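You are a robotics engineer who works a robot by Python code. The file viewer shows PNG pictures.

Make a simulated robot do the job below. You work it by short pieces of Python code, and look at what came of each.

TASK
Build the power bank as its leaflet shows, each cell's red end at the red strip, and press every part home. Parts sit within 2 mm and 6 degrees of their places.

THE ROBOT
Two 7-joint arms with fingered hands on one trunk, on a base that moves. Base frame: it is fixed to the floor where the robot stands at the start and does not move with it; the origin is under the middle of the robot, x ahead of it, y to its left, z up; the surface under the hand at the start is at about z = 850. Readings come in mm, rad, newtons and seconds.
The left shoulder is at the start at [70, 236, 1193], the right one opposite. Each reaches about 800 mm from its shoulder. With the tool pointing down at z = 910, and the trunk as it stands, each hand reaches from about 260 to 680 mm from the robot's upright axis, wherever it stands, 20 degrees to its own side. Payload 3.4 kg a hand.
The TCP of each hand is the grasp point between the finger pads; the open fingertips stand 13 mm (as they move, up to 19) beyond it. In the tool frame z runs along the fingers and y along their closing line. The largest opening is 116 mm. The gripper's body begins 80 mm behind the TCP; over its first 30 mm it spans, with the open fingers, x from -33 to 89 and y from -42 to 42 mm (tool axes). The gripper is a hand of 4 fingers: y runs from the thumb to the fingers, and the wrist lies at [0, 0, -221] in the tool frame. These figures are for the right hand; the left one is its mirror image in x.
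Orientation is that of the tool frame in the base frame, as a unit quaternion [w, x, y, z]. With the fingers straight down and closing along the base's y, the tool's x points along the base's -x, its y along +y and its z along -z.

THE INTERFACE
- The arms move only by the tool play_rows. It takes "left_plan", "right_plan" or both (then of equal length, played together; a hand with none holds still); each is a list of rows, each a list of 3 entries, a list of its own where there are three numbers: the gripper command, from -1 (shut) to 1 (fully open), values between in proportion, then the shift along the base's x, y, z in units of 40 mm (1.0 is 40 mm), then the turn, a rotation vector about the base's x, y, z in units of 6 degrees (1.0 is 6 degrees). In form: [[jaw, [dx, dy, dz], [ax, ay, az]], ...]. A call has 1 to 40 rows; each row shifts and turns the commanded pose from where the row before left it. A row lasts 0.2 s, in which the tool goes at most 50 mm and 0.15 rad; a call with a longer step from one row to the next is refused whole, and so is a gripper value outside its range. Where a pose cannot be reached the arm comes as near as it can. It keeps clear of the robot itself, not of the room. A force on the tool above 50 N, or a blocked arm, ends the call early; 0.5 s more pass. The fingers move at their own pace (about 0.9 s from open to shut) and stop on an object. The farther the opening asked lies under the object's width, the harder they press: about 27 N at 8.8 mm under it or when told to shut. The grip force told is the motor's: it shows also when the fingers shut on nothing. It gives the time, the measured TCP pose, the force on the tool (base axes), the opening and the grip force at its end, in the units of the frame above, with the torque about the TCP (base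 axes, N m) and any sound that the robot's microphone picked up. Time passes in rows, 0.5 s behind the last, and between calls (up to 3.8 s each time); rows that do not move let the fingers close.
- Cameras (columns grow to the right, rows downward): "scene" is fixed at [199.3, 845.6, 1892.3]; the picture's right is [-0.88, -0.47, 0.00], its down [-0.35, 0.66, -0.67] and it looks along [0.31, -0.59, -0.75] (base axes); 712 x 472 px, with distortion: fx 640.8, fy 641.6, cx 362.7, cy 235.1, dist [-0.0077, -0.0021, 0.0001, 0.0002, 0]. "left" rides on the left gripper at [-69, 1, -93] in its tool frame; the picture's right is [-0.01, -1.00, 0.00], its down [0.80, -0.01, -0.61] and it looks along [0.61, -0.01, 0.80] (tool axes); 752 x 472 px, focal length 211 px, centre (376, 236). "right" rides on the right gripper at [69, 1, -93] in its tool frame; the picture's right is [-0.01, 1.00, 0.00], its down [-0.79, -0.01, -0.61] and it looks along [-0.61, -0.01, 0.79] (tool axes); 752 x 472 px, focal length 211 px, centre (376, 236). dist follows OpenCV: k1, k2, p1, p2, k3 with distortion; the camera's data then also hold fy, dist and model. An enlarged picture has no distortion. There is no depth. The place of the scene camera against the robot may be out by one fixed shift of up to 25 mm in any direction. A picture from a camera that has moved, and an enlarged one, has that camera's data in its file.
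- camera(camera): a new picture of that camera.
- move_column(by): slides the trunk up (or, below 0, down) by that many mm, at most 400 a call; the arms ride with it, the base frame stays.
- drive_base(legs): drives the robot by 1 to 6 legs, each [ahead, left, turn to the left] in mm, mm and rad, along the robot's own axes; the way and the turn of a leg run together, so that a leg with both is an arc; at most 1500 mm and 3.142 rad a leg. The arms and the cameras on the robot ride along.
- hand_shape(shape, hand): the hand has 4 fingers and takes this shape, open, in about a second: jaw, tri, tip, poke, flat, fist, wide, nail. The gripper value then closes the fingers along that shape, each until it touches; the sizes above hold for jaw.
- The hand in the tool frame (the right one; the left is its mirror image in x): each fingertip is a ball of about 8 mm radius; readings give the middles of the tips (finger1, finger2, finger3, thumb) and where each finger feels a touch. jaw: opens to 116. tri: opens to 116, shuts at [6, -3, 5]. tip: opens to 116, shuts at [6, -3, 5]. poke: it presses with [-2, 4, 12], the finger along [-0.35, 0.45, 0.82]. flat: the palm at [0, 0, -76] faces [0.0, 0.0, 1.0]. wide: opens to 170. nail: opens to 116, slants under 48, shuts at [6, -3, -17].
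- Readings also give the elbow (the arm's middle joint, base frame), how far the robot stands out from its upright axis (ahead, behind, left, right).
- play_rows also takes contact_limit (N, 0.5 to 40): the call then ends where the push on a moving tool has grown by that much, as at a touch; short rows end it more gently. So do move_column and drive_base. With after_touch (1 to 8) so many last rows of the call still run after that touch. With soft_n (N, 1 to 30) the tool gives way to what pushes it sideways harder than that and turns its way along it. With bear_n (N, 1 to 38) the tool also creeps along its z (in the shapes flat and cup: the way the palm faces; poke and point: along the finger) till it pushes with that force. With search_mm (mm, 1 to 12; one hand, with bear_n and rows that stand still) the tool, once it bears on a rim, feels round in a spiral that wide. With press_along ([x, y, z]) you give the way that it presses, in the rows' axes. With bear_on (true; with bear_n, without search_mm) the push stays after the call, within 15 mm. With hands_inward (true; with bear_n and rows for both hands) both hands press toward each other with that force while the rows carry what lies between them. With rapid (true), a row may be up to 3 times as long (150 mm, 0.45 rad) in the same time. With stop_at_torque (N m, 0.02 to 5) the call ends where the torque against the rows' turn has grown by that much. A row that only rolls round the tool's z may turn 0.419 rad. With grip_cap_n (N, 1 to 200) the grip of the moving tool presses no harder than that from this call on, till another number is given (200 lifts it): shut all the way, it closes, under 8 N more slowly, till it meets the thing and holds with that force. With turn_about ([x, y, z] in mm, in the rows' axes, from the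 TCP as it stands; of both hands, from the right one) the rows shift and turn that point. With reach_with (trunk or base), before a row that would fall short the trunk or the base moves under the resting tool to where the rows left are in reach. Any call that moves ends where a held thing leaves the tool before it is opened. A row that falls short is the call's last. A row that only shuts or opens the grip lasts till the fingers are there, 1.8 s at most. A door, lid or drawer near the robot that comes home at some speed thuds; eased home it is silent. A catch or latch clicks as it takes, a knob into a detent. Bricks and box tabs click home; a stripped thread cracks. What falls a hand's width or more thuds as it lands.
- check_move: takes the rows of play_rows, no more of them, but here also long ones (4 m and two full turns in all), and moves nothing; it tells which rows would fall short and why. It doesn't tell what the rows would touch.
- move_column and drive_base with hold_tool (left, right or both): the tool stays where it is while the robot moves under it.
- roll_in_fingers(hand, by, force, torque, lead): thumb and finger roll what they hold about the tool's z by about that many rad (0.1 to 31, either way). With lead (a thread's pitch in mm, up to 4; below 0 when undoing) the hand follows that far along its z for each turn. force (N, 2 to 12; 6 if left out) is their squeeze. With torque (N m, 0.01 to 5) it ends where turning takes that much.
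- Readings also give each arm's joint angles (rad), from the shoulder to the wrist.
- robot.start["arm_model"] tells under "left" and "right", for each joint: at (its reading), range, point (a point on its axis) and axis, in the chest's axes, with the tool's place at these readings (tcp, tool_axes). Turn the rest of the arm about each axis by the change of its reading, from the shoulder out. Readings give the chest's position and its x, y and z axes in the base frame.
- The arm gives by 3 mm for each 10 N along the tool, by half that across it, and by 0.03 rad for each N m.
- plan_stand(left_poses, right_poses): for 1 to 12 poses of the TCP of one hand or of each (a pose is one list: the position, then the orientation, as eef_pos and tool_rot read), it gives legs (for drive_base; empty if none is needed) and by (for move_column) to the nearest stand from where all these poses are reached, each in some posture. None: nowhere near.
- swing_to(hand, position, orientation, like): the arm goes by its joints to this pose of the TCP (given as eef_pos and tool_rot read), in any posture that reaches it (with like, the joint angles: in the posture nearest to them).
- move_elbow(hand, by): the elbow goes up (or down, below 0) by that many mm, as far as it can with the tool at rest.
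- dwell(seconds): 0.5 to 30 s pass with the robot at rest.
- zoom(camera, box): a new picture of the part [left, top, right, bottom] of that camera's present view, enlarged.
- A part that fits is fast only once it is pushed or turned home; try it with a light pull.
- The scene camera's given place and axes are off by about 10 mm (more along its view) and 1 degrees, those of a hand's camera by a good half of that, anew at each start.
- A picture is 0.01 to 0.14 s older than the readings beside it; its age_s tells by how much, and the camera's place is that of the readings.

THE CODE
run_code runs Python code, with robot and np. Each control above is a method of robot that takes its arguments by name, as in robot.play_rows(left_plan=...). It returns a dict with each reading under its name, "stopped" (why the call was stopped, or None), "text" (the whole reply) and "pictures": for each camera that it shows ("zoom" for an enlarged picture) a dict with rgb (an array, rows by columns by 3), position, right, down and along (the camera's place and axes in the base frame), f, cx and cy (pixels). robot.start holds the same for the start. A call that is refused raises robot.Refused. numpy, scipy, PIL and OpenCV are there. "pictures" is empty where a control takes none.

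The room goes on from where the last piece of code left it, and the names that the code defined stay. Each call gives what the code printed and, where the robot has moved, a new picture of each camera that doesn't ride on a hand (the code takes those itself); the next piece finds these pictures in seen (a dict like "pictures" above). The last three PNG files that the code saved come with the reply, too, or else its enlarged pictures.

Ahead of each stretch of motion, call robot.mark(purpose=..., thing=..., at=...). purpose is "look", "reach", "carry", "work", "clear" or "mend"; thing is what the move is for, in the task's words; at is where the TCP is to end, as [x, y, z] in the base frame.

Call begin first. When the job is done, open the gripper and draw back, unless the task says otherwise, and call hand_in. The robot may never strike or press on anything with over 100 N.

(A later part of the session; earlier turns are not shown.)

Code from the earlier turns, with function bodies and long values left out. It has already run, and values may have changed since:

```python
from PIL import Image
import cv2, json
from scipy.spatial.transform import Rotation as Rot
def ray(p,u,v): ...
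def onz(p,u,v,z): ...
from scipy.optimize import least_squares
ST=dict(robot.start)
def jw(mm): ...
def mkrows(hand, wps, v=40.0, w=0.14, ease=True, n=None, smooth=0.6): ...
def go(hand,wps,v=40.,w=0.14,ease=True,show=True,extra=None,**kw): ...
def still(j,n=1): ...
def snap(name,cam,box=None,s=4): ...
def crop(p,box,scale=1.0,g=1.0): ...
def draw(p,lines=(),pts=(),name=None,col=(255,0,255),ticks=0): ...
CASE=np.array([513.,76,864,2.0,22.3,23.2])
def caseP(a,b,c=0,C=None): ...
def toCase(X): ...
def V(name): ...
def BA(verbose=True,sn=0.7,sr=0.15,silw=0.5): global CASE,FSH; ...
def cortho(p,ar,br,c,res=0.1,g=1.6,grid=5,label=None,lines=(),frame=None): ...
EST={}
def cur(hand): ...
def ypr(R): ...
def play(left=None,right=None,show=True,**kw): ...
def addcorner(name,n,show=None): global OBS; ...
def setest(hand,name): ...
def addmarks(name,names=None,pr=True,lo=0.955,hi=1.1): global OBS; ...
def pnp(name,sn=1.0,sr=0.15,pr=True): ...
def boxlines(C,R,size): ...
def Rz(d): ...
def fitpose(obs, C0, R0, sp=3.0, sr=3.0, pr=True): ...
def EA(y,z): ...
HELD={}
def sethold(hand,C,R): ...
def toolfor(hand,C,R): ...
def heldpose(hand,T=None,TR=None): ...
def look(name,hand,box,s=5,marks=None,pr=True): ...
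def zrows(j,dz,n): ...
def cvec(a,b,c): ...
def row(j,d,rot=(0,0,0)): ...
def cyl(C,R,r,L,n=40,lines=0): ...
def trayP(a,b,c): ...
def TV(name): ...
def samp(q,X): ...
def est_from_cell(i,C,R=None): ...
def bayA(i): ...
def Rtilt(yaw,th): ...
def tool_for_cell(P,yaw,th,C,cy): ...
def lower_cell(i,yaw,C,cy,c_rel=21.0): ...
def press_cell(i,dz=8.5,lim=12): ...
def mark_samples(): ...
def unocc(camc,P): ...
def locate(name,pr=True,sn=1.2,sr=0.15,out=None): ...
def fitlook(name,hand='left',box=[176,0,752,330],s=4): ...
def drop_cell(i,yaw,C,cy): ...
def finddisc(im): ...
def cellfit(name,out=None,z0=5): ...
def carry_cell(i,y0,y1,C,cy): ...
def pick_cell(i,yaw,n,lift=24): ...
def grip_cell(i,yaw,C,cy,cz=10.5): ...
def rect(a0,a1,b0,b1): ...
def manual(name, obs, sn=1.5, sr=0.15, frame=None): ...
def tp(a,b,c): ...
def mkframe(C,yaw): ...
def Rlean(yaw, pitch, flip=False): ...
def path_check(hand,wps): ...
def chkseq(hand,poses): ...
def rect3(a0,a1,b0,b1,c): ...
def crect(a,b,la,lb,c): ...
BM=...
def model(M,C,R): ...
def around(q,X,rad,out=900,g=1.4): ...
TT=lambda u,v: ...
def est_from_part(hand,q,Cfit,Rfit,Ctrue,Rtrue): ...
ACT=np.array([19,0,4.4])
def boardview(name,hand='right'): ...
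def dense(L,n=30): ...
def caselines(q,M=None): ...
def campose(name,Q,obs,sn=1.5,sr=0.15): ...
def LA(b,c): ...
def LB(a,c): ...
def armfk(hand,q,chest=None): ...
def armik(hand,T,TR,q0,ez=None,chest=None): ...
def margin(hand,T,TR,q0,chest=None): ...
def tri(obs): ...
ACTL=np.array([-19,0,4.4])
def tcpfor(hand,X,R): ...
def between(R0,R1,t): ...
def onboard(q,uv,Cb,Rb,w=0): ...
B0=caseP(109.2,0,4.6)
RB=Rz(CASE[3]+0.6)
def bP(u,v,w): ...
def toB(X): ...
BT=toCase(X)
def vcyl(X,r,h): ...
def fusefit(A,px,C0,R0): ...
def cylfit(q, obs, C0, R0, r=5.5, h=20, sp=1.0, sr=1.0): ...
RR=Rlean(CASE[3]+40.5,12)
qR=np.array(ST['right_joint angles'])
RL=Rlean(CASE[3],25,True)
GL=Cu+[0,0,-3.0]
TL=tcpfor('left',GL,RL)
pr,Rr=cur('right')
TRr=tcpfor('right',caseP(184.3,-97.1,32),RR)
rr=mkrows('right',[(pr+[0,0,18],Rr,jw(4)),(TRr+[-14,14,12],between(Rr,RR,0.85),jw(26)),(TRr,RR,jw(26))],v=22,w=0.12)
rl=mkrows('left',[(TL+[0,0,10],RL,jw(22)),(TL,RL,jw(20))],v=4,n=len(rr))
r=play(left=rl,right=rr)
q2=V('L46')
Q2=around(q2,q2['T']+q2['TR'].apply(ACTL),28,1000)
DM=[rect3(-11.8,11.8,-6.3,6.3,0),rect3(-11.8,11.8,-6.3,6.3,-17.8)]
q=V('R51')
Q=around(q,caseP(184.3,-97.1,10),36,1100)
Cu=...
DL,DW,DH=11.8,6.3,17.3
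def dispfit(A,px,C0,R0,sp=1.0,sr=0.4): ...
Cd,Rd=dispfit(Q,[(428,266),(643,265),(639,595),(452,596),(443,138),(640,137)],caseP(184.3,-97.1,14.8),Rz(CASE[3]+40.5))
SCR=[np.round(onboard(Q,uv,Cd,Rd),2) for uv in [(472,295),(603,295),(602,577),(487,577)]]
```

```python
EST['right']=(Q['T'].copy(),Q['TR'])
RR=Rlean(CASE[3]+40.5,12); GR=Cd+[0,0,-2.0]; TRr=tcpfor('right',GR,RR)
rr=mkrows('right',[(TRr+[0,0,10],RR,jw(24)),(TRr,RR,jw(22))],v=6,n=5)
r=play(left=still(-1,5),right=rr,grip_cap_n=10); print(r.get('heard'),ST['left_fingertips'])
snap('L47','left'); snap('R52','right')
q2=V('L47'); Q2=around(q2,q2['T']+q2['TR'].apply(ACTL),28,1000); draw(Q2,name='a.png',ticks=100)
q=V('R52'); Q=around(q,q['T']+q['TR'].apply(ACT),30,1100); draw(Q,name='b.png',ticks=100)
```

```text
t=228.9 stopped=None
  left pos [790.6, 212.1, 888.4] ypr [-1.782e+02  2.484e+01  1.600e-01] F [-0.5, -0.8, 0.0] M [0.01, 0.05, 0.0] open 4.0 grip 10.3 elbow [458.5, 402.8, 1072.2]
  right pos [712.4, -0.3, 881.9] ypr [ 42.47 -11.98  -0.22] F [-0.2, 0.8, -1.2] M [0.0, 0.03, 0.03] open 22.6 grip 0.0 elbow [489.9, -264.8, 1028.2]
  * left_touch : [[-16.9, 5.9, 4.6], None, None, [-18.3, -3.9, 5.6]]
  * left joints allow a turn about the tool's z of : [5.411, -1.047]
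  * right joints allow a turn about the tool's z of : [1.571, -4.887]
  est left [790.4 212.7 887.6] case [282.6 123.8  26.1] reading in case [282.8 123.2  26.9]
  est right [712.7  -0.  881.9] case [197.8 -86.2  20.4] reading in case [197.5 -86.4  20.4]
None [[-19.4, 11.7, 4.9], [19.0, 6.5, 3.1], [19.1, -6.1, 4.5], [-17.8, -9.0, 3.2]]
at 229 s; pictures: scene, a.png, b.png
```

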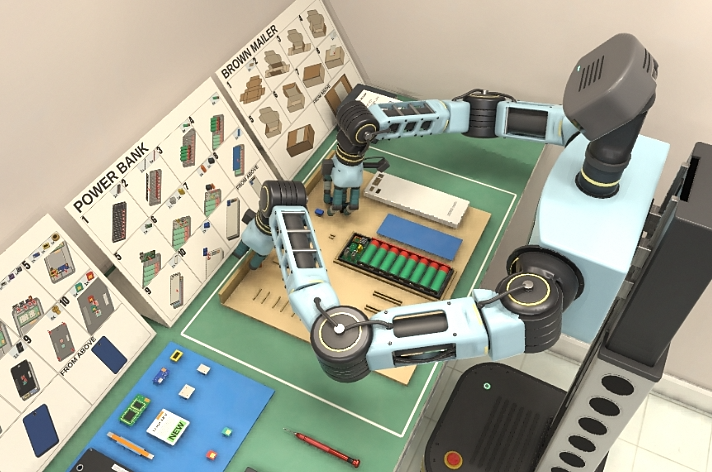

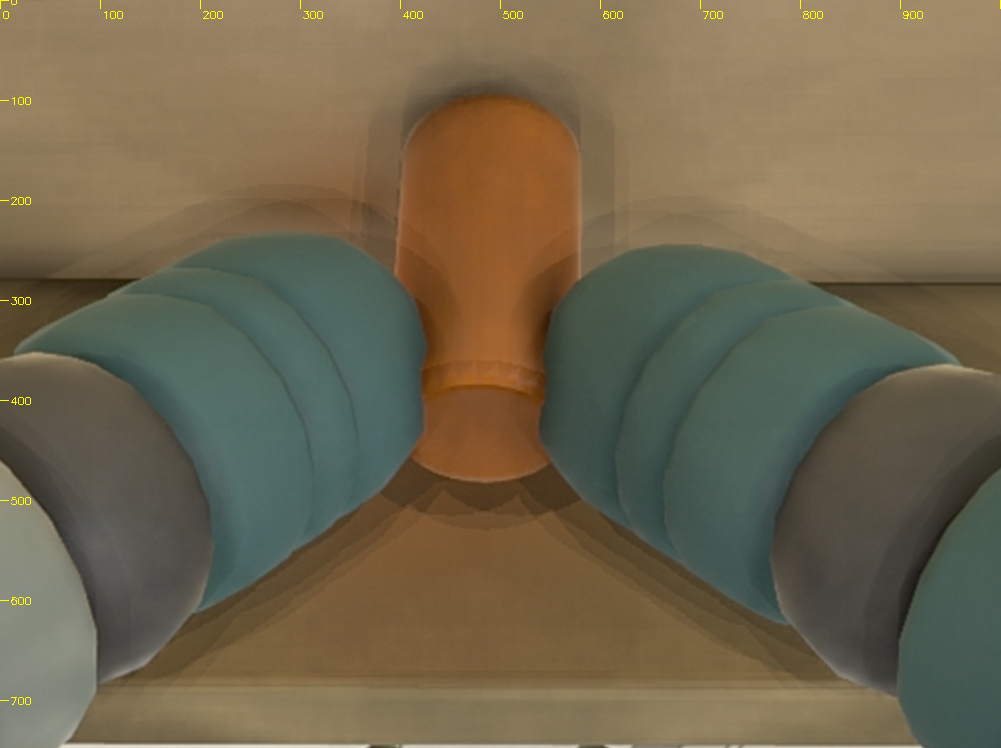

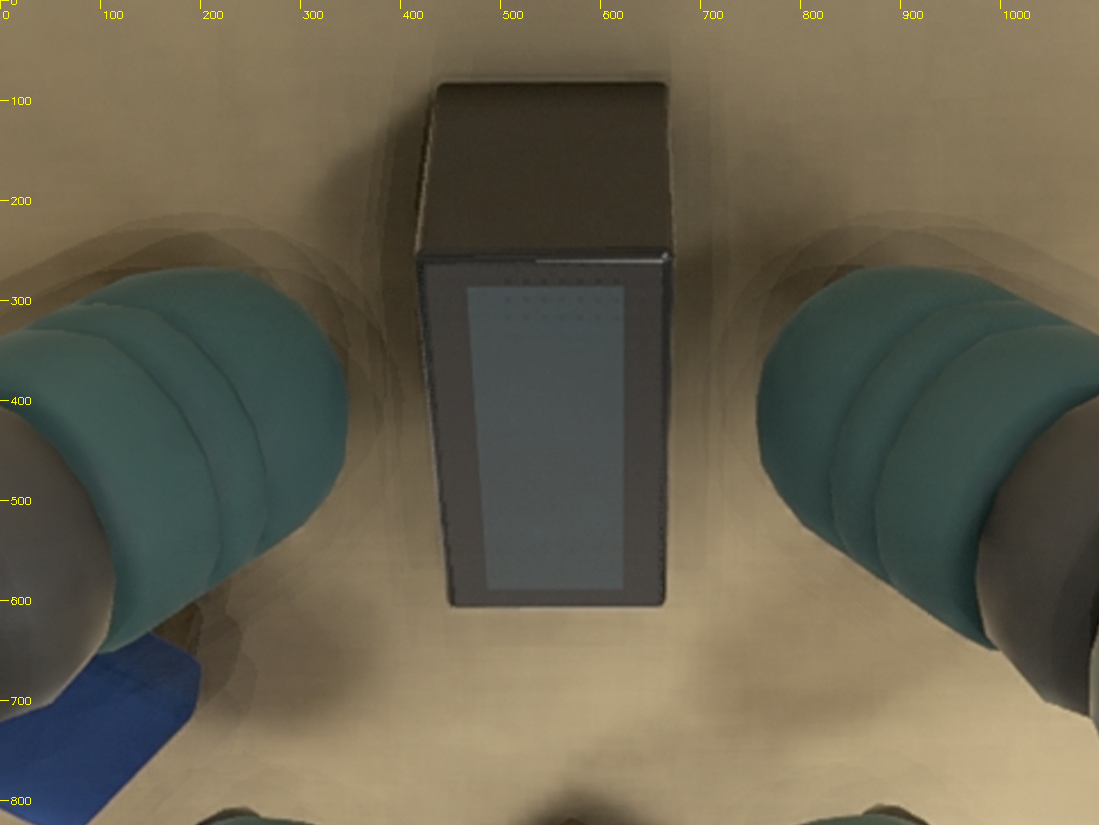

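```python
SM=[(-10.1,-3.92,0),(-10.1,3.92,0),(10.1,3.92,0),(10.1,-3.92,0)]
def dispfit(A,px,sc,C0,R0,sp=1.0,sr=0.4):
    M=[(-DL,-DW,0),(-DL,DW,0),(DL,DW,0),(DL,-DW,0),(-DL,-DW,-DH),(-DL,DW,-DH)]+SM
    return fitpose([(A,m,p) for m,p in zip(M,list(px)+list(sc)) if p is not None],C0,R0,sp=sp,sr=sr)
Cd,Rd=dispfit(Q,[(417,256),(674,254),(666,606),(449,607),(437,83),(669,82)],[(467,287),(625,286),(623,589),(486,590)],Q['T']+Q['TR'].apply(ACT)+[0,0,2],Rz(CASE[3]+40.5))
print('top rel ball mid (display axes)',Rd.inv().apply(Cd-Q['T']-Q['TR'].apply(ACT)))
```

```text
pos(case) [185.46 -97.31  12.82] ypr(case) [40.49 -0.06 -0.1 ] sd [0.2  0.16 0.35 0.29 0.29 0.22]
 res [-0.02 -0.01  0.08 -0.08  0.13 -0.21 -0.02 -0.15 -0.13  0.1   0.12  0.09
 -0.03  0.05  0.04  0.02 -0.02  0.06 -0.14  0.12]
top rel ball mid (display axes) [0.70411613 0.13177581 2.18592095]
at 229 s; pictures: none, as the robot has not moved
```

```python
r=play(right=[row(-1,Rd.apply([0.4,0,0]))]+still(-1,2),grip_cap_n=12); print(ST['right_fingertips'])
robot.mark(purpose='carry',thing='button and display',at=[float(x) for x in tcpfor('left',bP(8.3,-24.4,17),RL)])
up=zrows(-1,2,1)+zrows(-1,5,1)+zrows(-1,8,2)
r=play(left=up,right=up); print(r.get('heard'),ST['left_fingertips'],ST['right_fingertips'])
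snap('L48','left'); snap('R53','right')
q2=V('L48'); Q2=around(q2,q2['T']+q2['TR'].apply(ACTL),28,1000); draw(Q2,name='a.png',ticks=100)
q=V('R53'); Q=around(q,q['T']+q['TR'].apply(ACT),30,1100); draw(Q,name='b.png',ticks=100)
```

```text
t=230.6 stopped=None
  left pos [790.6, 212.1, 888.4] ypr [-1.7823e+02  2.4850e+01  4.0000e-02] F [0.0, -0.1, 0.0] M [-0.02, -0.01, -0.01] open 4.0 grip 10.1 elbow [458.5, 402.8, 1072.2]
  right pos [713.5, -0.1, 881.8] ypr [ 42.47 -11.98  -0.22] F [0.0, 0.2, -0.2] M [-0.02, -0.02, -0.01] open 6.4 grip 12.4 elbow [493.4, -265.9, 1026.8]
  * left_mean force : [0.18, -0.05, -0.11]
  * left_touch : [[-16.5, 6.4, 5.2], None, None, [-18.0, -4.4, 4.9]]
  * right_mean force : [-0.32, -0.03, 0.2]
  * right_touch : [[19.1, 8.0, 4.3], None, None, [19.2, -4.6, 3.8]]
  * right joints allow a turn about the tool's z of : [1.571, -4.887]
  est right [7.130e+02 2.000e-01 8.819e+02] case [198.1 -85.9  20.4] reading in case [198.6 -86.3  20.3]
[[19.2, 12.5, 4.1], [-19.2, 4.7, 3.2], [-18.2, -5.6, 3.5], [19.4, -9.7, 3.9]]
t=231.8 stopped=None
  left pos [791.8, 211.6, 902.9] ypr [-1.782e+02  2.484e+01  1.600e-01] F [0.4, 1.1, 1.0] M [-0.01, 0.03, 0.01] open 4.0 grip 10.0 elbow [463.3, 401.4, 1074.1]
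  right pos [714.2, 1.3, 895.7] ypr [ 42.47 -11.98  -0.22] F [0.3, -0.2, -0.1] M [0.0, -0.05, 0.02] open 6.4 grip 11.8 elbow [495.0, -263.1, 1031.6]
  * left_touch : [[-17.2, 6.6, 5.6], None, None, [-18.4, -4.3, 4.0]]
  * right_touch : [[18.8, 8.0, 3.1], None, None, [19.6, -4.8, 3.8]]
  * left joints allow a turn about the tool's z of : [5.411, -0.698]
  * right joints allow a turn about the tool's z of : [1.571, -4.887]
  est left [790.4 212.7 902.6] case [282.6 123.8  41.1] reading in case [284.  122.7  41.4]
  est right [7.130e+02 2.000e-01 8.969e+02] case [198.1 -85.9  35.4] reading in case [199.3 -84.9  34.2]
None [[-19.4, 11.7, 4.9], [19.0, 6.5, 3.1], [19.5, -5.8, 2.3], [-17.8, -9.0, 3.2]] [[19.2, 12.5, 4.1], [-19.2, 4.7, 3.2], [-18.2, -5.6, 3.5], [19.4, -9.7, 3.9]]
at 232 s; pictures: scene, a.png, b.png
```

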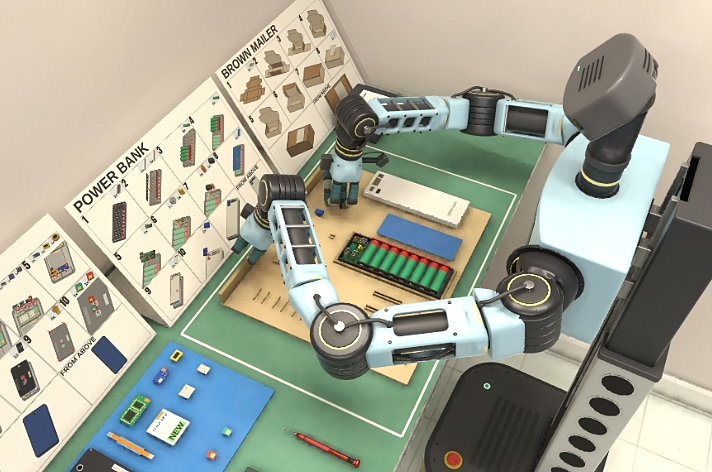

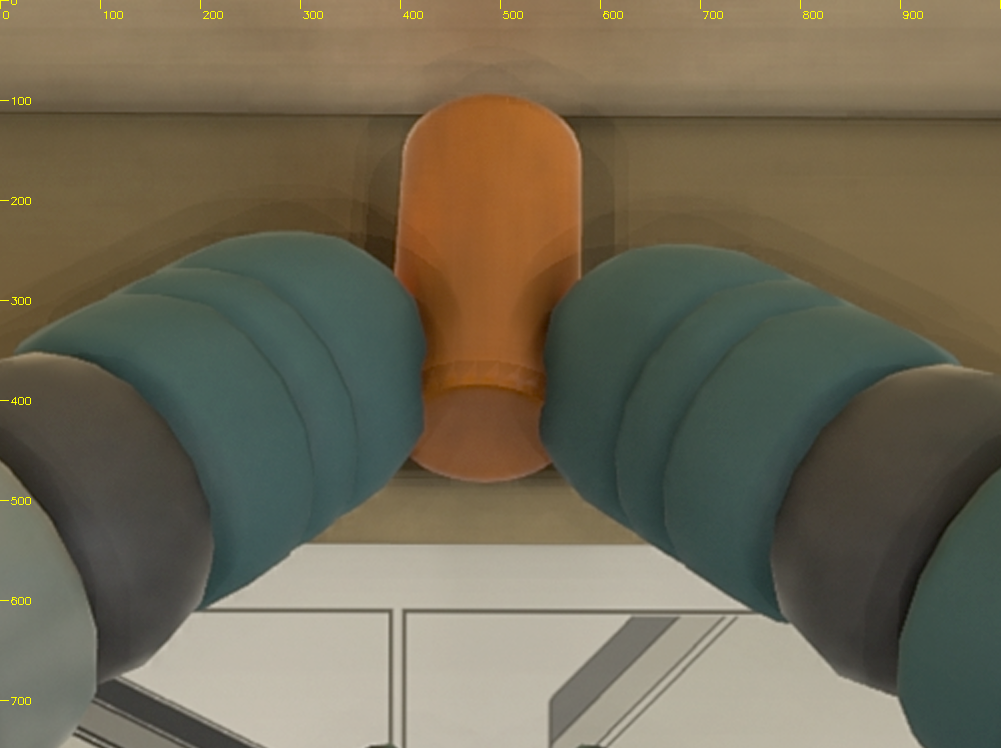

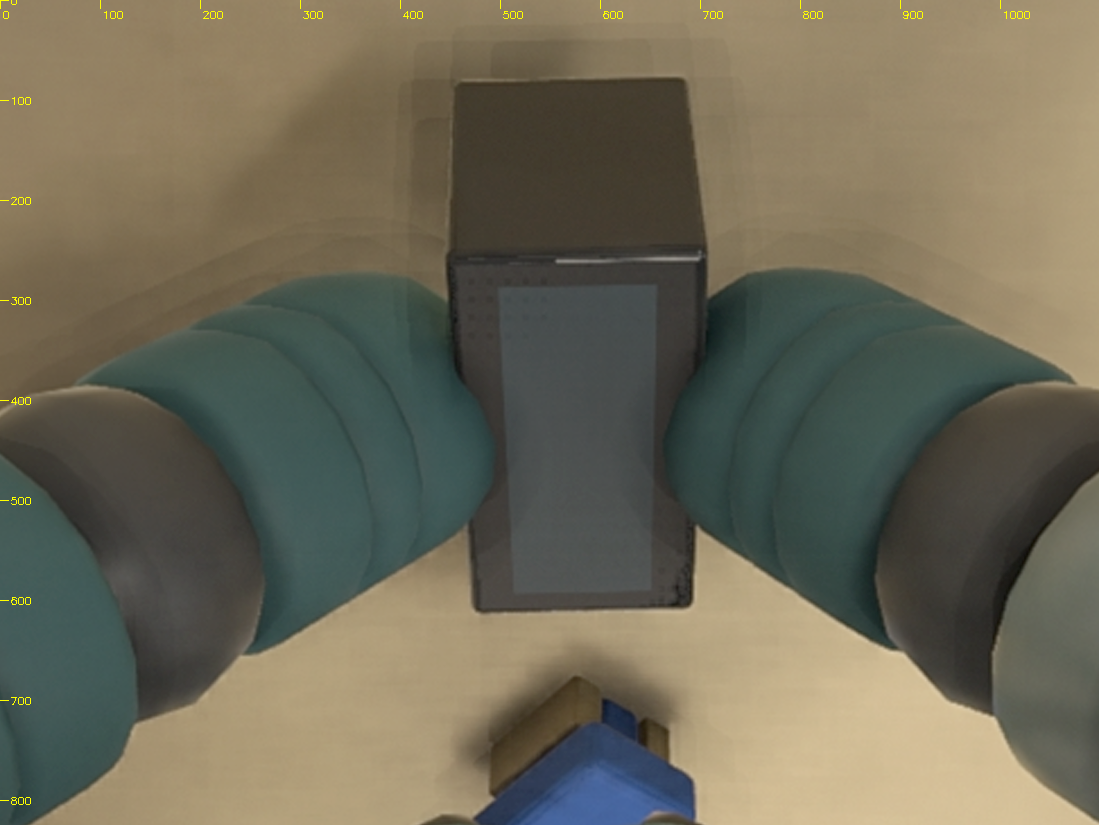

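```python
Cu,Ru=cylfit(Q2,[('top',(485,433)),('side',(396,270)),('side',(581,270)),('side',(402,165)),('side',(581,165)),('low',(494,94))],Q2['T']+Q2['TR'].apply(ACTL)+[0,0,3],Rot.identity(),sp=0.7,sr=1.5)
HELD['left']=(Q2['TR'].inv().apply(Cu-Q2['T']),Q2['TR'].inv()*Ru*Rz(CASE[3])); print(HELD['left'][0])
Cd,Rd=dispfit(Q,[(447,256),(707,251),(692,607),(473,613),(455,82),(685,77)],[(498,287),(657,284),(651,591),(514,593)],Q['T']+Q['TR'].apply(ACT)+[0,0,2],Rz(CASE[3]+40.5),sr=2)
HELD['right']=(Q['TR'].inv().apply(Cd-Q['T']),Q['TR'].inv()*Rd); print(HELD['right'][0])
pl,Rl=cur('left'); pr,Rr=cur('right')
TL,RL=toolfor('left',bP(8.3,-24.4,20+13),Rz(CASE[3]-3)); TRr,RR=toolfor('right',caseP(122,-142,58),RB*Rz(90))
print(ypr(RL),ypr(RR),margin('left',TL-[0,0,14],RL,np.array(ST['left_joint angles'])),margin('right',TRr,RR,np.array(ST['right_joint angles'])))
rr=mkrows('right',[(pr+[-8,-8,16],between(Rr,RR,0.15),None),(TRr,RR,None)],v=20,w=0.12)
rl=mkrows('left',[(pl+[-10,-6,20],Rl,None),(TL+[8,22,17],RL,None),(TL,RL,None)],v=22,w=0.12)
print(len(rl),len(rr))
r=play(left=rl,right=rr); print(r.get('heard'))
snap('L49','left'); snap('R54','right')
q=V('L49'); Cq,Rq=heldpose('left',q['T'],q['TR']); print(toB(Cq))
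Q=around(q,bP(0,-10,8),40,1300); draw(Q,model(BM,B0,RB)+vcyl(Cq,5.5,20),name='a.png',ticks=100)
q2=V('R54'); Q2=around(q2,bP(5,-20,8),40,1000); draw(Q2,name='b.png',ticks=100)
```

```text
top [267.78 121.71  32.57] axis [ 2.1 -1.3] res [-0.04  0.1  -0.1  -0.14 -0.15 -0.08  0.06]
[-16.97828676   0.86844106   1.57182961]
pos(case) [185.54 -95.38  28.64] ypr(case) [40.4  -0.26 -2.1 ] sd [0.19 0.16 0.34 0.41 0.4  0.27]
 res [-0.05 -0.05  0.08 -0.04  0.08 -0.15 -0.09 -0.09 -0.03  0.04 -0.    0.01
 -0.01  0.03  0.04  0.05  0.04  0.14 -0.01  0.07]
[18.20841841  1.69072614  1.57286477]
[179.49411008  26.97775926   1.6109124 ] [ 92.33997647 -11.83800808   1.74696229] (np.float64(0.207), array([ 1.04,  0.45, -1.1 ,  2.01, -2.41,  1.79,  2.8 ]), array([464., 343., 990.])) (np.float64(0.407), array([ 1.45,  0.52, -1.32,  1.63, -1.54,  1.6 ,  1.05]), array([ 483., -336., 1086.]))
12 9
t=235.5 stopped=None
  left pos [645.4, 59.9, 909.5] ypr [179.67  26.96   1.57] F [-0.5, -0.9, 0.0] M [0.01, -0.01, 0.02] open 4.3 grip 10.2 elbow [481.8, 363.0, 1063.4]
  right pos [639.5, -39.8, 923.9] ypr [ 92.28 -12.05   1.55] F [-0.9, -0.2, -0.1] M [-0.01, 0.01, 0.01] open 6.5 grip 11.9 elbow [480.0, -323.1, 1036.7]
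  * left_touch : [[-17.4, 6.3, 4.8], None, None, [-17.9, -5.0, 5.4]]
  * right_touch : [[19.1, 8.2, 3.7], None, None, [20.3, -5.4, 3.3]]
  * left joints allow a turn about the tool's z of : [6.109, -0.524]
  * right joints allow a turn about the tool's z of : [1.92, -4.014]
  est left [645.1  59.9 908.2] case [132.2 -24.   46.7] reading in case [132.5 -24.   48. ]
  est right [639.8 -40.8 924.7] case [ 123.6 -124.5   63.2] reading in case [ 123.3 -123.5   62.4]
None
[  7.72371735 -23.87767882  33.74239267]
at 236 s; pictures: scene, a.png, b.png
```

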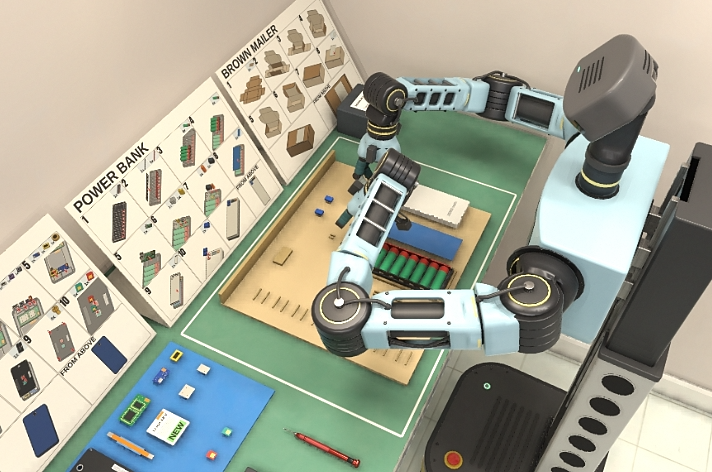

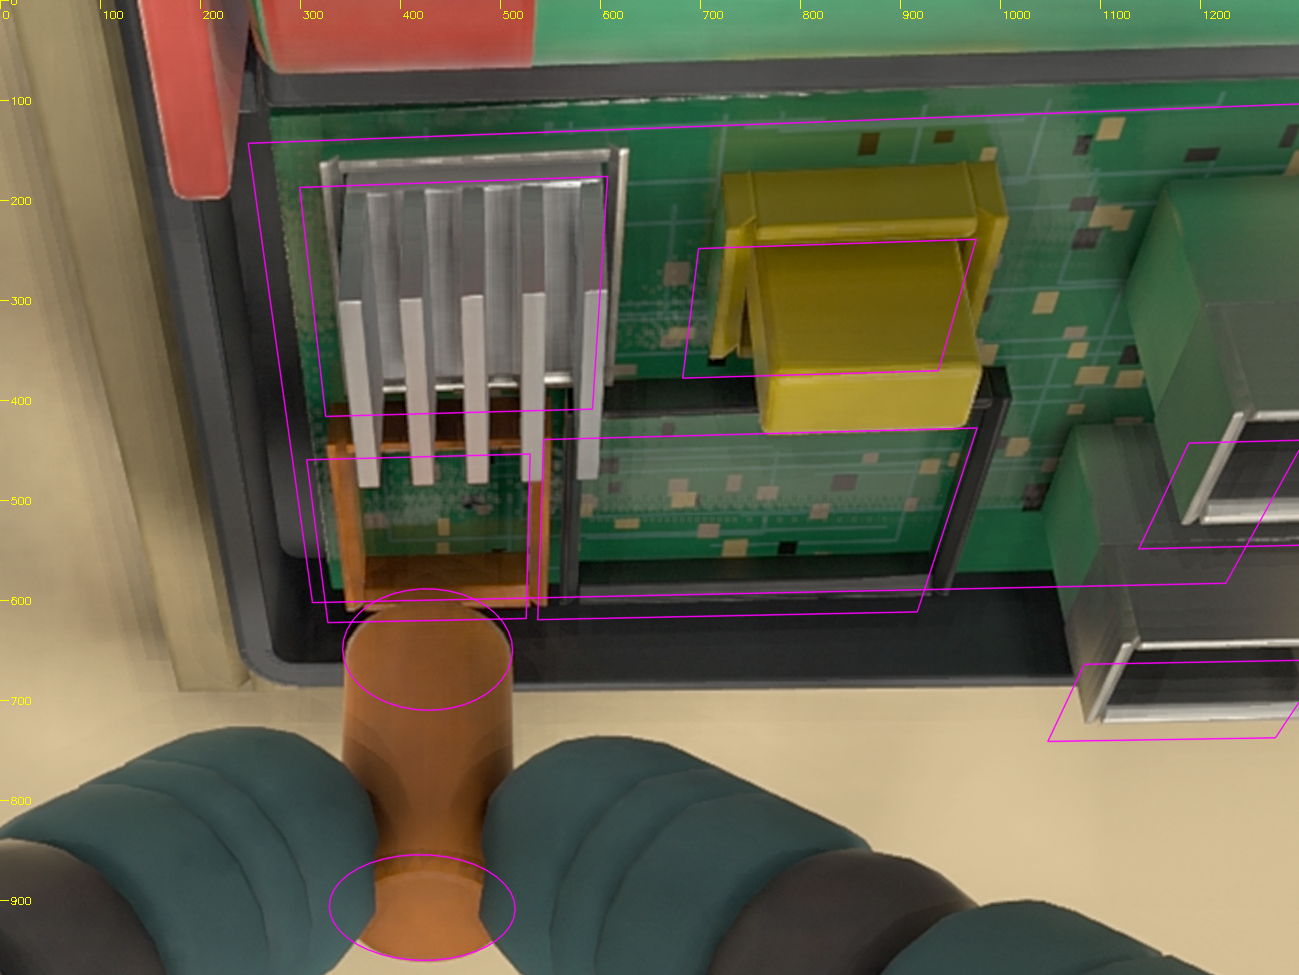

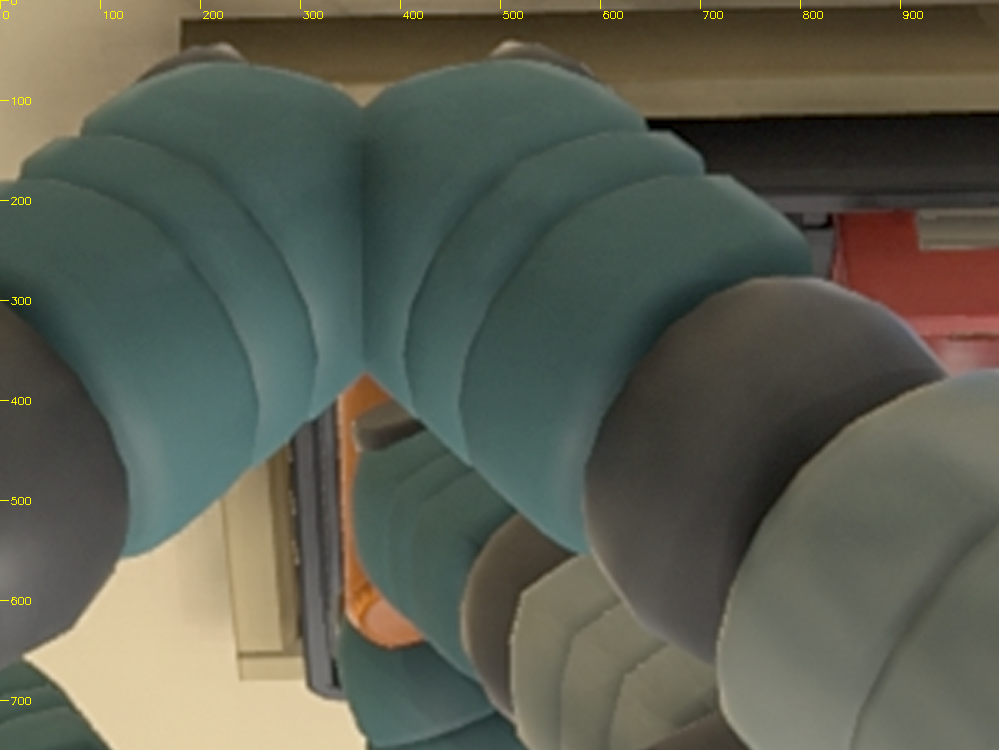

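```python
obs=[(Q,(-15.15,-30.27,1.2),(319,162)),(Q,(-15.15,-13.57,1.2),(629,148)),(Q,(-12.9,-8.25,4.5),(725,226)),(Q,(-12.9,6.75,4.5),(1007,216)),(Q,(-4.95,-8.25,4.5),(709,361)),
(Q,(1.15,-31.55,3.5),(328,446)),(Q,(15.45,-31.55,3.5),(346,611)),(Q,(15.45,-17.25,3.5),(546,607)),(Q,(0.5,10.6,3),(1012,397)),(Q,(16.1,10.6,3),(948,594)),
(Q,(-11.5,15.9,18.7),(1236,410)),(Q,(-4.5,15.9,18.7),(1181,525)),(Q,(4.5,15.9,18.7),(1124,642)),(Q,(11.5,15.9,18.7),(1084,724))]
Cb,Rb=fitpose(obs,B0,RB,sp=2,sr=0.3)
A=crop(Q,[280,400,620,990],2,1.1); draw(A,name='a.png',ticks=100)
Cu,Ru=cylfit(Q,[('top',(426,917)),('side',(342,760)),('side',(513,760)),('side',(344,670)),('side',(513,670)),('low',(430,600))],Cq,Rq*Rz(-CASE[3]+3),sp=0.6,sr=2)
print('base',Rb.inv().apply(Cu-Ru.apply([0,0,20])-Cb),'top',Rb.inv().apply(Cu-Cb))
for uv,w in [((362,556),0),((526,553),0),((328,446),3.5),((346,611),3.5),((546,607),3.5),((550,440),3.5),((581,561),0),((928,551),0)]: print(np.round(onboard(Q,uv,Cb,Rb,w),2))
```

```text
pos(case) [107.28   1.33   5.03] ypr(case) [ 1.09 -0.07 -0.28] sd [0.16 0.06 0.17 0.21 0.22 0.17]
 res [ 0.   -0.11  0.06 -0.07 -0.12  0.06 -0.22  0.16 -0.09  0.32  0.17  0.08
 -0.03 -0.05 -0.15  0.1   0.13 -0.39  0.09 -0.03  0.08 -0.11  0.01  0.09
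  0.06 -0.09 -0.01  0.01]
top [117.62 -23.59  38.46] axis [0.8 0.4] res [ 0.01  0.05 -0.16 -0.17 -0.06 -0.06  0.03]
base [  9.58418623 -25.31210915  13.29740065] top [  9.8993692  -25.28077712  33.29489244]
[ 13.69 -30.39  -0.  ]
[ 13.91 -18.76  -0.  ]
[  1.27 -31.39   3.5 ]
[ 15.38 -31.57   3.5 ]
[ 15.59 -17.39   3.5 ]
[  1.44 -17.43   3.5 ]
[ 14.82 -14.85   0.  ]
[14.94  9.42 -0.  ]
at 236 s; pictures: a.png
```

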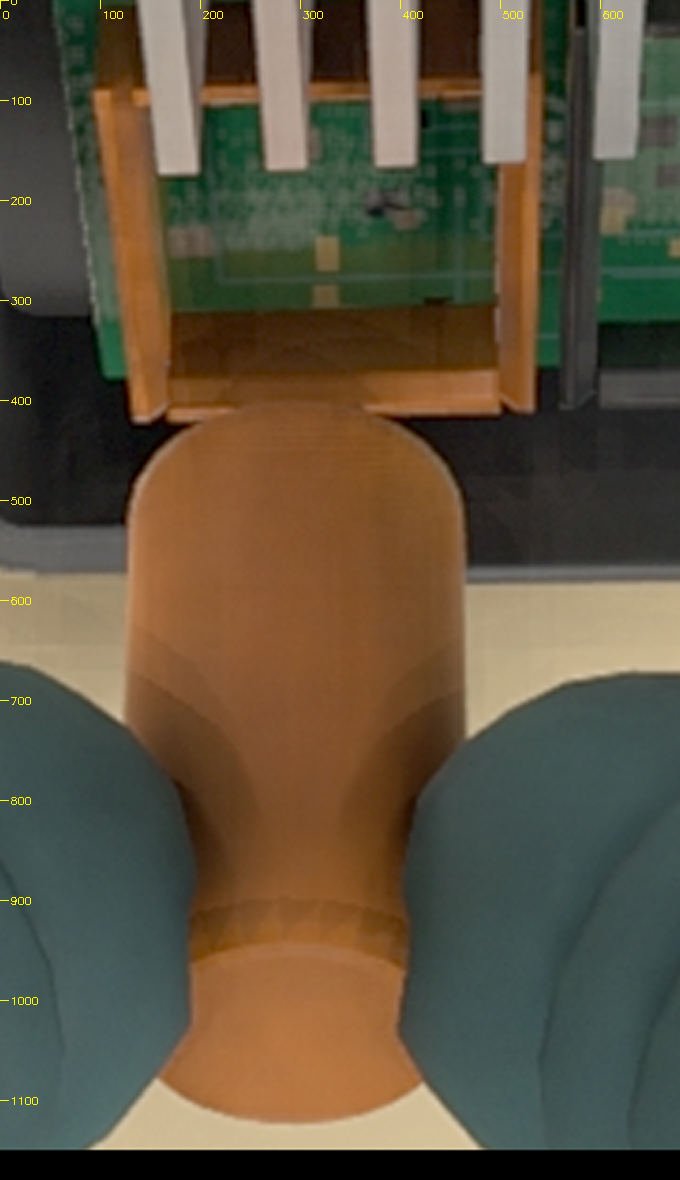

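```python
est_from_part('left',Q,Cb,Rb,B0,RB); p,R=cur('left')
TL=p+RB.apply([8.35-9.6,-24.5+25.3,5.2-13.3])
r=go('left',[(TL+[0,0,3],None,None),(TL,None,None)],v=5,contact_limit=2.5)
HELD['left']=(Q['TR'].inv().apply(Cu-Q['T']),Q['TR'].inv()*Ru)
snap('L50','left'); q=V('L50'); Cq,Rq=heldpose('left',q['T'],q['TR'])
Q=around(q,bP(0,-10,8),40,1300); draw(Q,name='a.png',ticks=100)
```

```text
t=236.6 stopped=None
  left pos [643.2, 60.7, 900.9] ypr [179.67  26.96   1.57] F [-0.3, 0.3, -0.6] M [0.01, -0.02, -0.02] open 4.3 grip 10.3 elbow [483.0, 362.7, 1063.5]
  right pos [639.4, -39.9, 923.9] ypr [ 92.28 -12.05   1.55] F [-0.9, 0.0, -0.3] M [0.02, -0.04, 0.01] open 6.6 grip 11.4 elbow [480.0, -323.1, 1036.7]
  * left_touch : [[-16.7, 6.3, 3.8], None, None, [-17.7, -5.1, 5.4]]
  * right_touch : [[19.1, 8.0, 3.9], None, None, [19.6, -4.9, 4.4]]
  * left joints allow a turn about the tool's z of : [6.109, -0.524]
  est left [645.   59.5 900.2] case [132.1 -24.5  38.7] reading in case [130.4 -23.2  39.4]
at 237 s; pictures: scene, a.png
```

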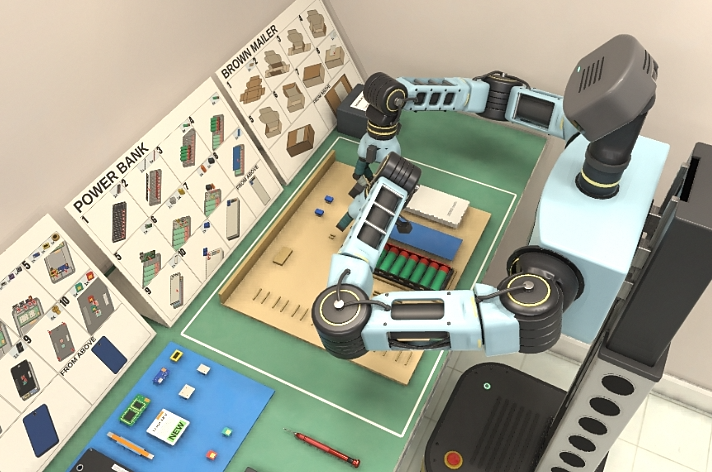

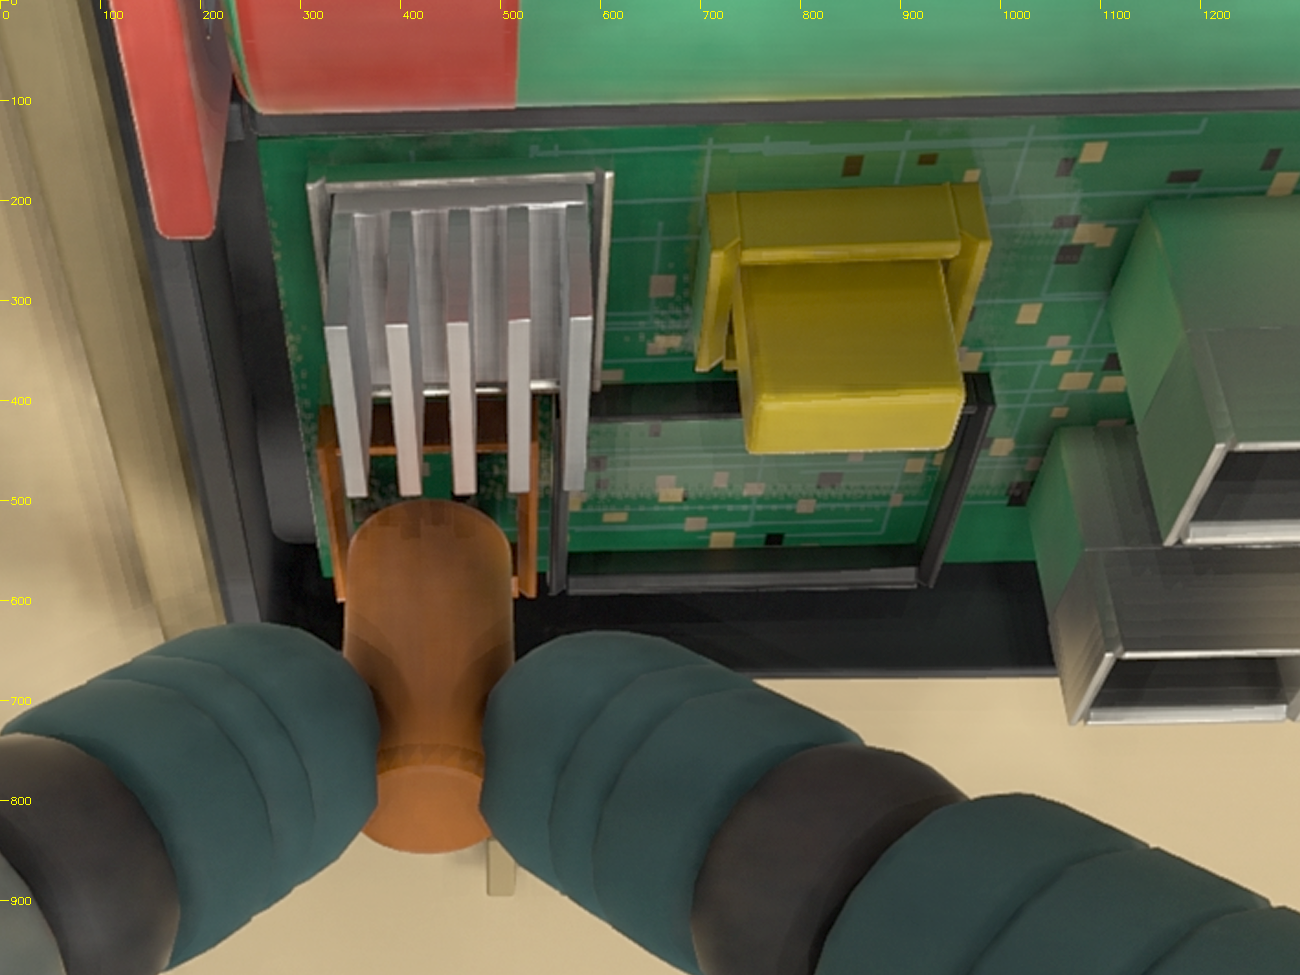

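```python
obs=[(Q,(-15.15,-30.27,1.2),(307,184)),(Q,(-15.15,-13.57,1.2),(614,171)),(Q,(-12.9,-8.25,4.5),(710,250)),(Q,(-12.9,6.75,4.5),(991,240)),(Q,(-4.95,-8.25,4.5),(695,373)),
(Q,(1.3,-31.5,3.5),(317,451)),(Q,(15.4,-31.55,3.5),(336,602)),(Q,(15.5,-17.35,3.5),(536,597)),(Q,(0.5,10.6,3),(996,405)),(Q,(16.1,10.6,3),(935,587)),
(Q,(-11.5,15.9,18.7),(1220,442)),(Q,(-4.5,15.9,18.7),(1164,547)),(Q,(4.5,15.9,18.7),(1107,651)),(Q,(11.5,15.9,18.7),(1069,726))]
Cb,Rb=fitpose(obs,B0,RB,sp=2,sr=0.3)
Cu,Ru=cylfit(Q,[('top',(428,809)),('side',(343,650)),('side',(514,650)),('side',(347,565)),('side',(512,565)),('low',(431,498))],Cq,Rq,sp=0.4,sr=1.5)
print('base',Rb.inv().apply(Cu-Ru.apply([0,0,20])-Cb),'top',Rb.inv().apply(Cu-Cb))
```

```text
pos(case) [107.82   0.58   4.89] ypr(case) [ 1.15 -0.02 -0.3 ] sd [0.16 0.06 0.16 0.21 0.21 0.18]
 res [ 0.05 -0.11  0.03 -0.08 -0.13  0.13 -0.22  0.18 -0.1   0.3   0.07  0.05
 -0.1   0.01  0.   -0.02  0.07 -0.36  0.14  0.02  0.14 -0.09 -0.    0.11
  0.01 -0.16  0.02 -0.01]
top [116.27 -23.55  31.41] axis [1.  0.7] res [ 0.02  0.02 -0.03 -0.07 -0.1  -0.07  0.02]
base [  7.59173721 -24.54342762   6.39747978] top [  7.9759845  -24.4289654   26.39346069]
at 237 s; pictures: none, as the robot has not moved
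```

```python
robot.mark(purpose='work',thing='button',at=[float(x) for x in cur('left')[0]+[0,0,-6.3]])
r=play(left=[row(-1,RB.apply([0.5,0,-1.6])),row(-1,[0,0,-2])]+zrows(-1,-5.5,5),contact_limit=4); print(r.get('heard'),ST['left_fingertips'])
snap('L51','left'); q=V('L51'); Cq,Rq=heldpose('left',q['T'],q['TR'])
Q=around(q,bP(0,-10,8),40,1300); draw(Q,name='a.png',ticks=100)
```

```text
t=237.9 stopped=stopped in row 4 (left hand): the force on the tool changed by as much as was asked; the commanded pose now lies on the row's line, as far along as the tool got
  left pos [644.0, 59.9, 901.1] ypr [179.67  26.85   1.57] F [-1.1, 0.4, 1.5] M [0.01, 0.05, 0.02] open 4.9 grip 10.0 elbow [484.5, 362.4, 1059.1]
  right pos [639.4, -39.8, 923.8] ypr [ 92.28 -12.05   1.55] F [-0.2, 0.0, 0.2] M [0.01, 0.01, 0.04] open 6.6 grip 12.4 elbow [480.0, -323.1, 1036.7]
  * left_touch : [[-16.3, 6.2, 4.7], None, None, [-18.5, -5.2, 4.3]]
  * right_touch : [[19.3, 7.9, 3.9], None, None, [18.8, -5.0, 3.4]]
  * left joints allow a turn about the tool's z of : [6.109, -0.524]
  * stopped in row 4 (left hand) : the force on the tool changed by as much as was asked; the commanded pose now lies on the row's line, as far along as the tool got
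  est left [644.   59.9 901.1] case [131.1 -24.   39.6] reading in case [131.1 -24.   39.6]
None [[-18.8, 11.0, 4.2], [19.0, 6.5, 3.1], [19.5, -5.8, 2.3], [-17.8, -9.0, 3.2]]
at 238 s; pictures: scene, a.png
```

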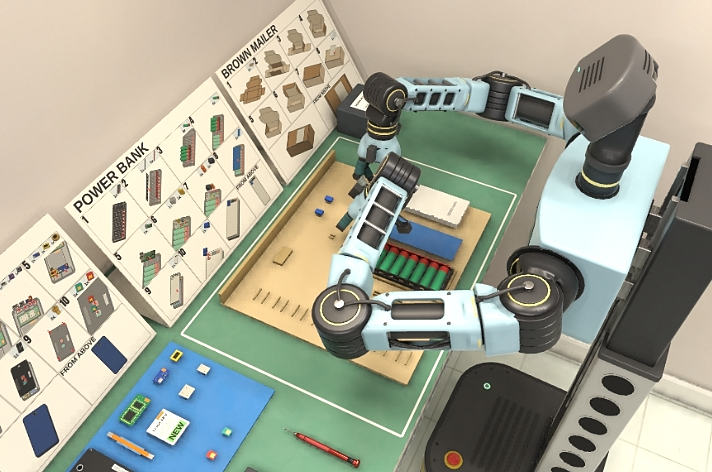

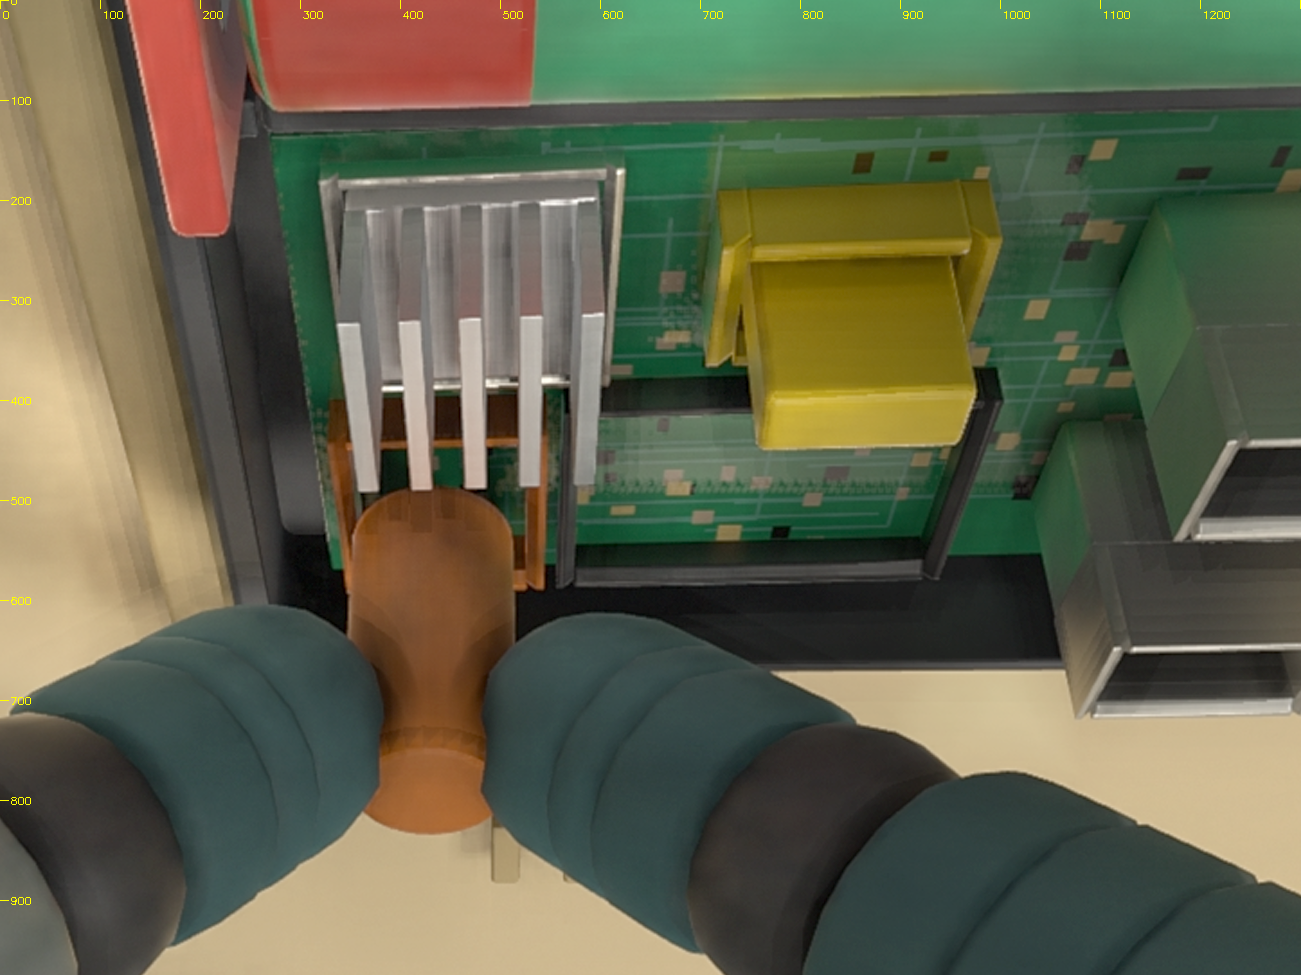

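```python
obs=[(Q,(-15.15,-30.27,1.2),(319,181)),(Q,(-15.15,-13.57,1.2),(625,168)),(Q,(-12.9,-8.25,4.5),(721,246)),(Q,(-12.9,6.75,4.5),(1002,237)),(Q,(-4.95,-8.25,4.5),(705,367)),
(Q,(1.3,-31.5,3.5),(328,445)),(Q,(15.4,-31.55,3.5),(346,594)),(Q,(15.5,-17.35,3.5),(545,590)),(Q,(0.5,10.6,3),(1003,400)),(Q,(16.1,10.6,3),(941,579)),
(Q,(-11.5,15.9,18.7),(1231,439)),(Q,(-4.5,15.9,18.7),(1174,542)),(Q,(4.5,15.9,18.7),(1115,645)),(Q,(11.5,15.9,18.7),(1076,718))]
Cb,Rb=fitpose(obs,B0,RB,sp=2,sr=0.3)
for sp in (0.4,3):
    Cu,Ru=cylfit(Q,[('top',(432,790.5)),('side',(348,630)),('side',(516,630)),('side',(352,555)),('side',(513,555)),('low',(434,487))],Cq,Rq,sp=sp,sr=4)
    print('base',Rb.inv().apply(Cu-Ru.apply([0,0,20])-Cb),'top',Rb.inv().apply(Cu-Cb))
print('balls',np.round(Rb.inv().apply(Q['T']+Q['TR'].apply(np.array(ST['left_fingertips']))-Cb),1))
print('touch',np.round(Rb.inv().apply(Q['T']+Q['TR'].apply(np.array([ST['left_touch'][0],ST['left_touch'][3]]))-Cb),1))
A=crop(Q,[280,400,620,860],2.5,1.3); draw(A,name='a.png',ticks=100)
snap('R55','right'); q2=V('R55'); Q2=around(q2,bP(8,-24,12),25,1000); draw(Q2,name='b.png',ticks=100)
s=snap('S34','scene',[320,200,400,270],6); Image.fromarray(cv2.resize(s['rgb'],None,fx=2,fy=2)).save('c.png')
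```

```text
pos(case) [108.09   1.16   4.2 ] ypr(case) [ 1.21  0.02 -0.32] sd [0.16 0.06 0.15 0.21 0.21 0.18]
 res [ 0.03 -0.1   0.01 -0.07 -0.12  0.11 -0.18  0.22 -0.08  0.23  0.07  0.04
 -0.1   0.    0.03  0.03  0.04 -0.35  0.14 -0.01  0.11 -0.06  0.01  0.11
  0.01 -0.15  0.02 -0.05]
top [117.48 -23.41  29.3 ] axis [0.7 0.8] res [ 0.03  0.04 -0.01 -0.02 -0.11 -0.09  0.01]
base [  8.60976389 -25.07120257   4.97012403] top [  8.86614562 -24.90089362  24.96775547]
top [118.26 -23.42  28.81] axis [1.9 0.9] res [ 0.01  0.01  0.03  0.01 -0.09 -0.06  0.01]
base [  8.98208283 -25.09862306   4.48421207] top [  9.6422087  -24.92219131  24.4725363 ]
balls [[  7.  -35.6  21.7]
 [ 40.5 -33.2  39.6]
 [ 41.5 -21.   40.3]
 [  8.9 -15.7  22.6]]
touch [[  9.8 -31.   22.3]
 [  8.5 -19.5  21.4]]
at 238 s; pictures: a.png, b.png, c.png
```

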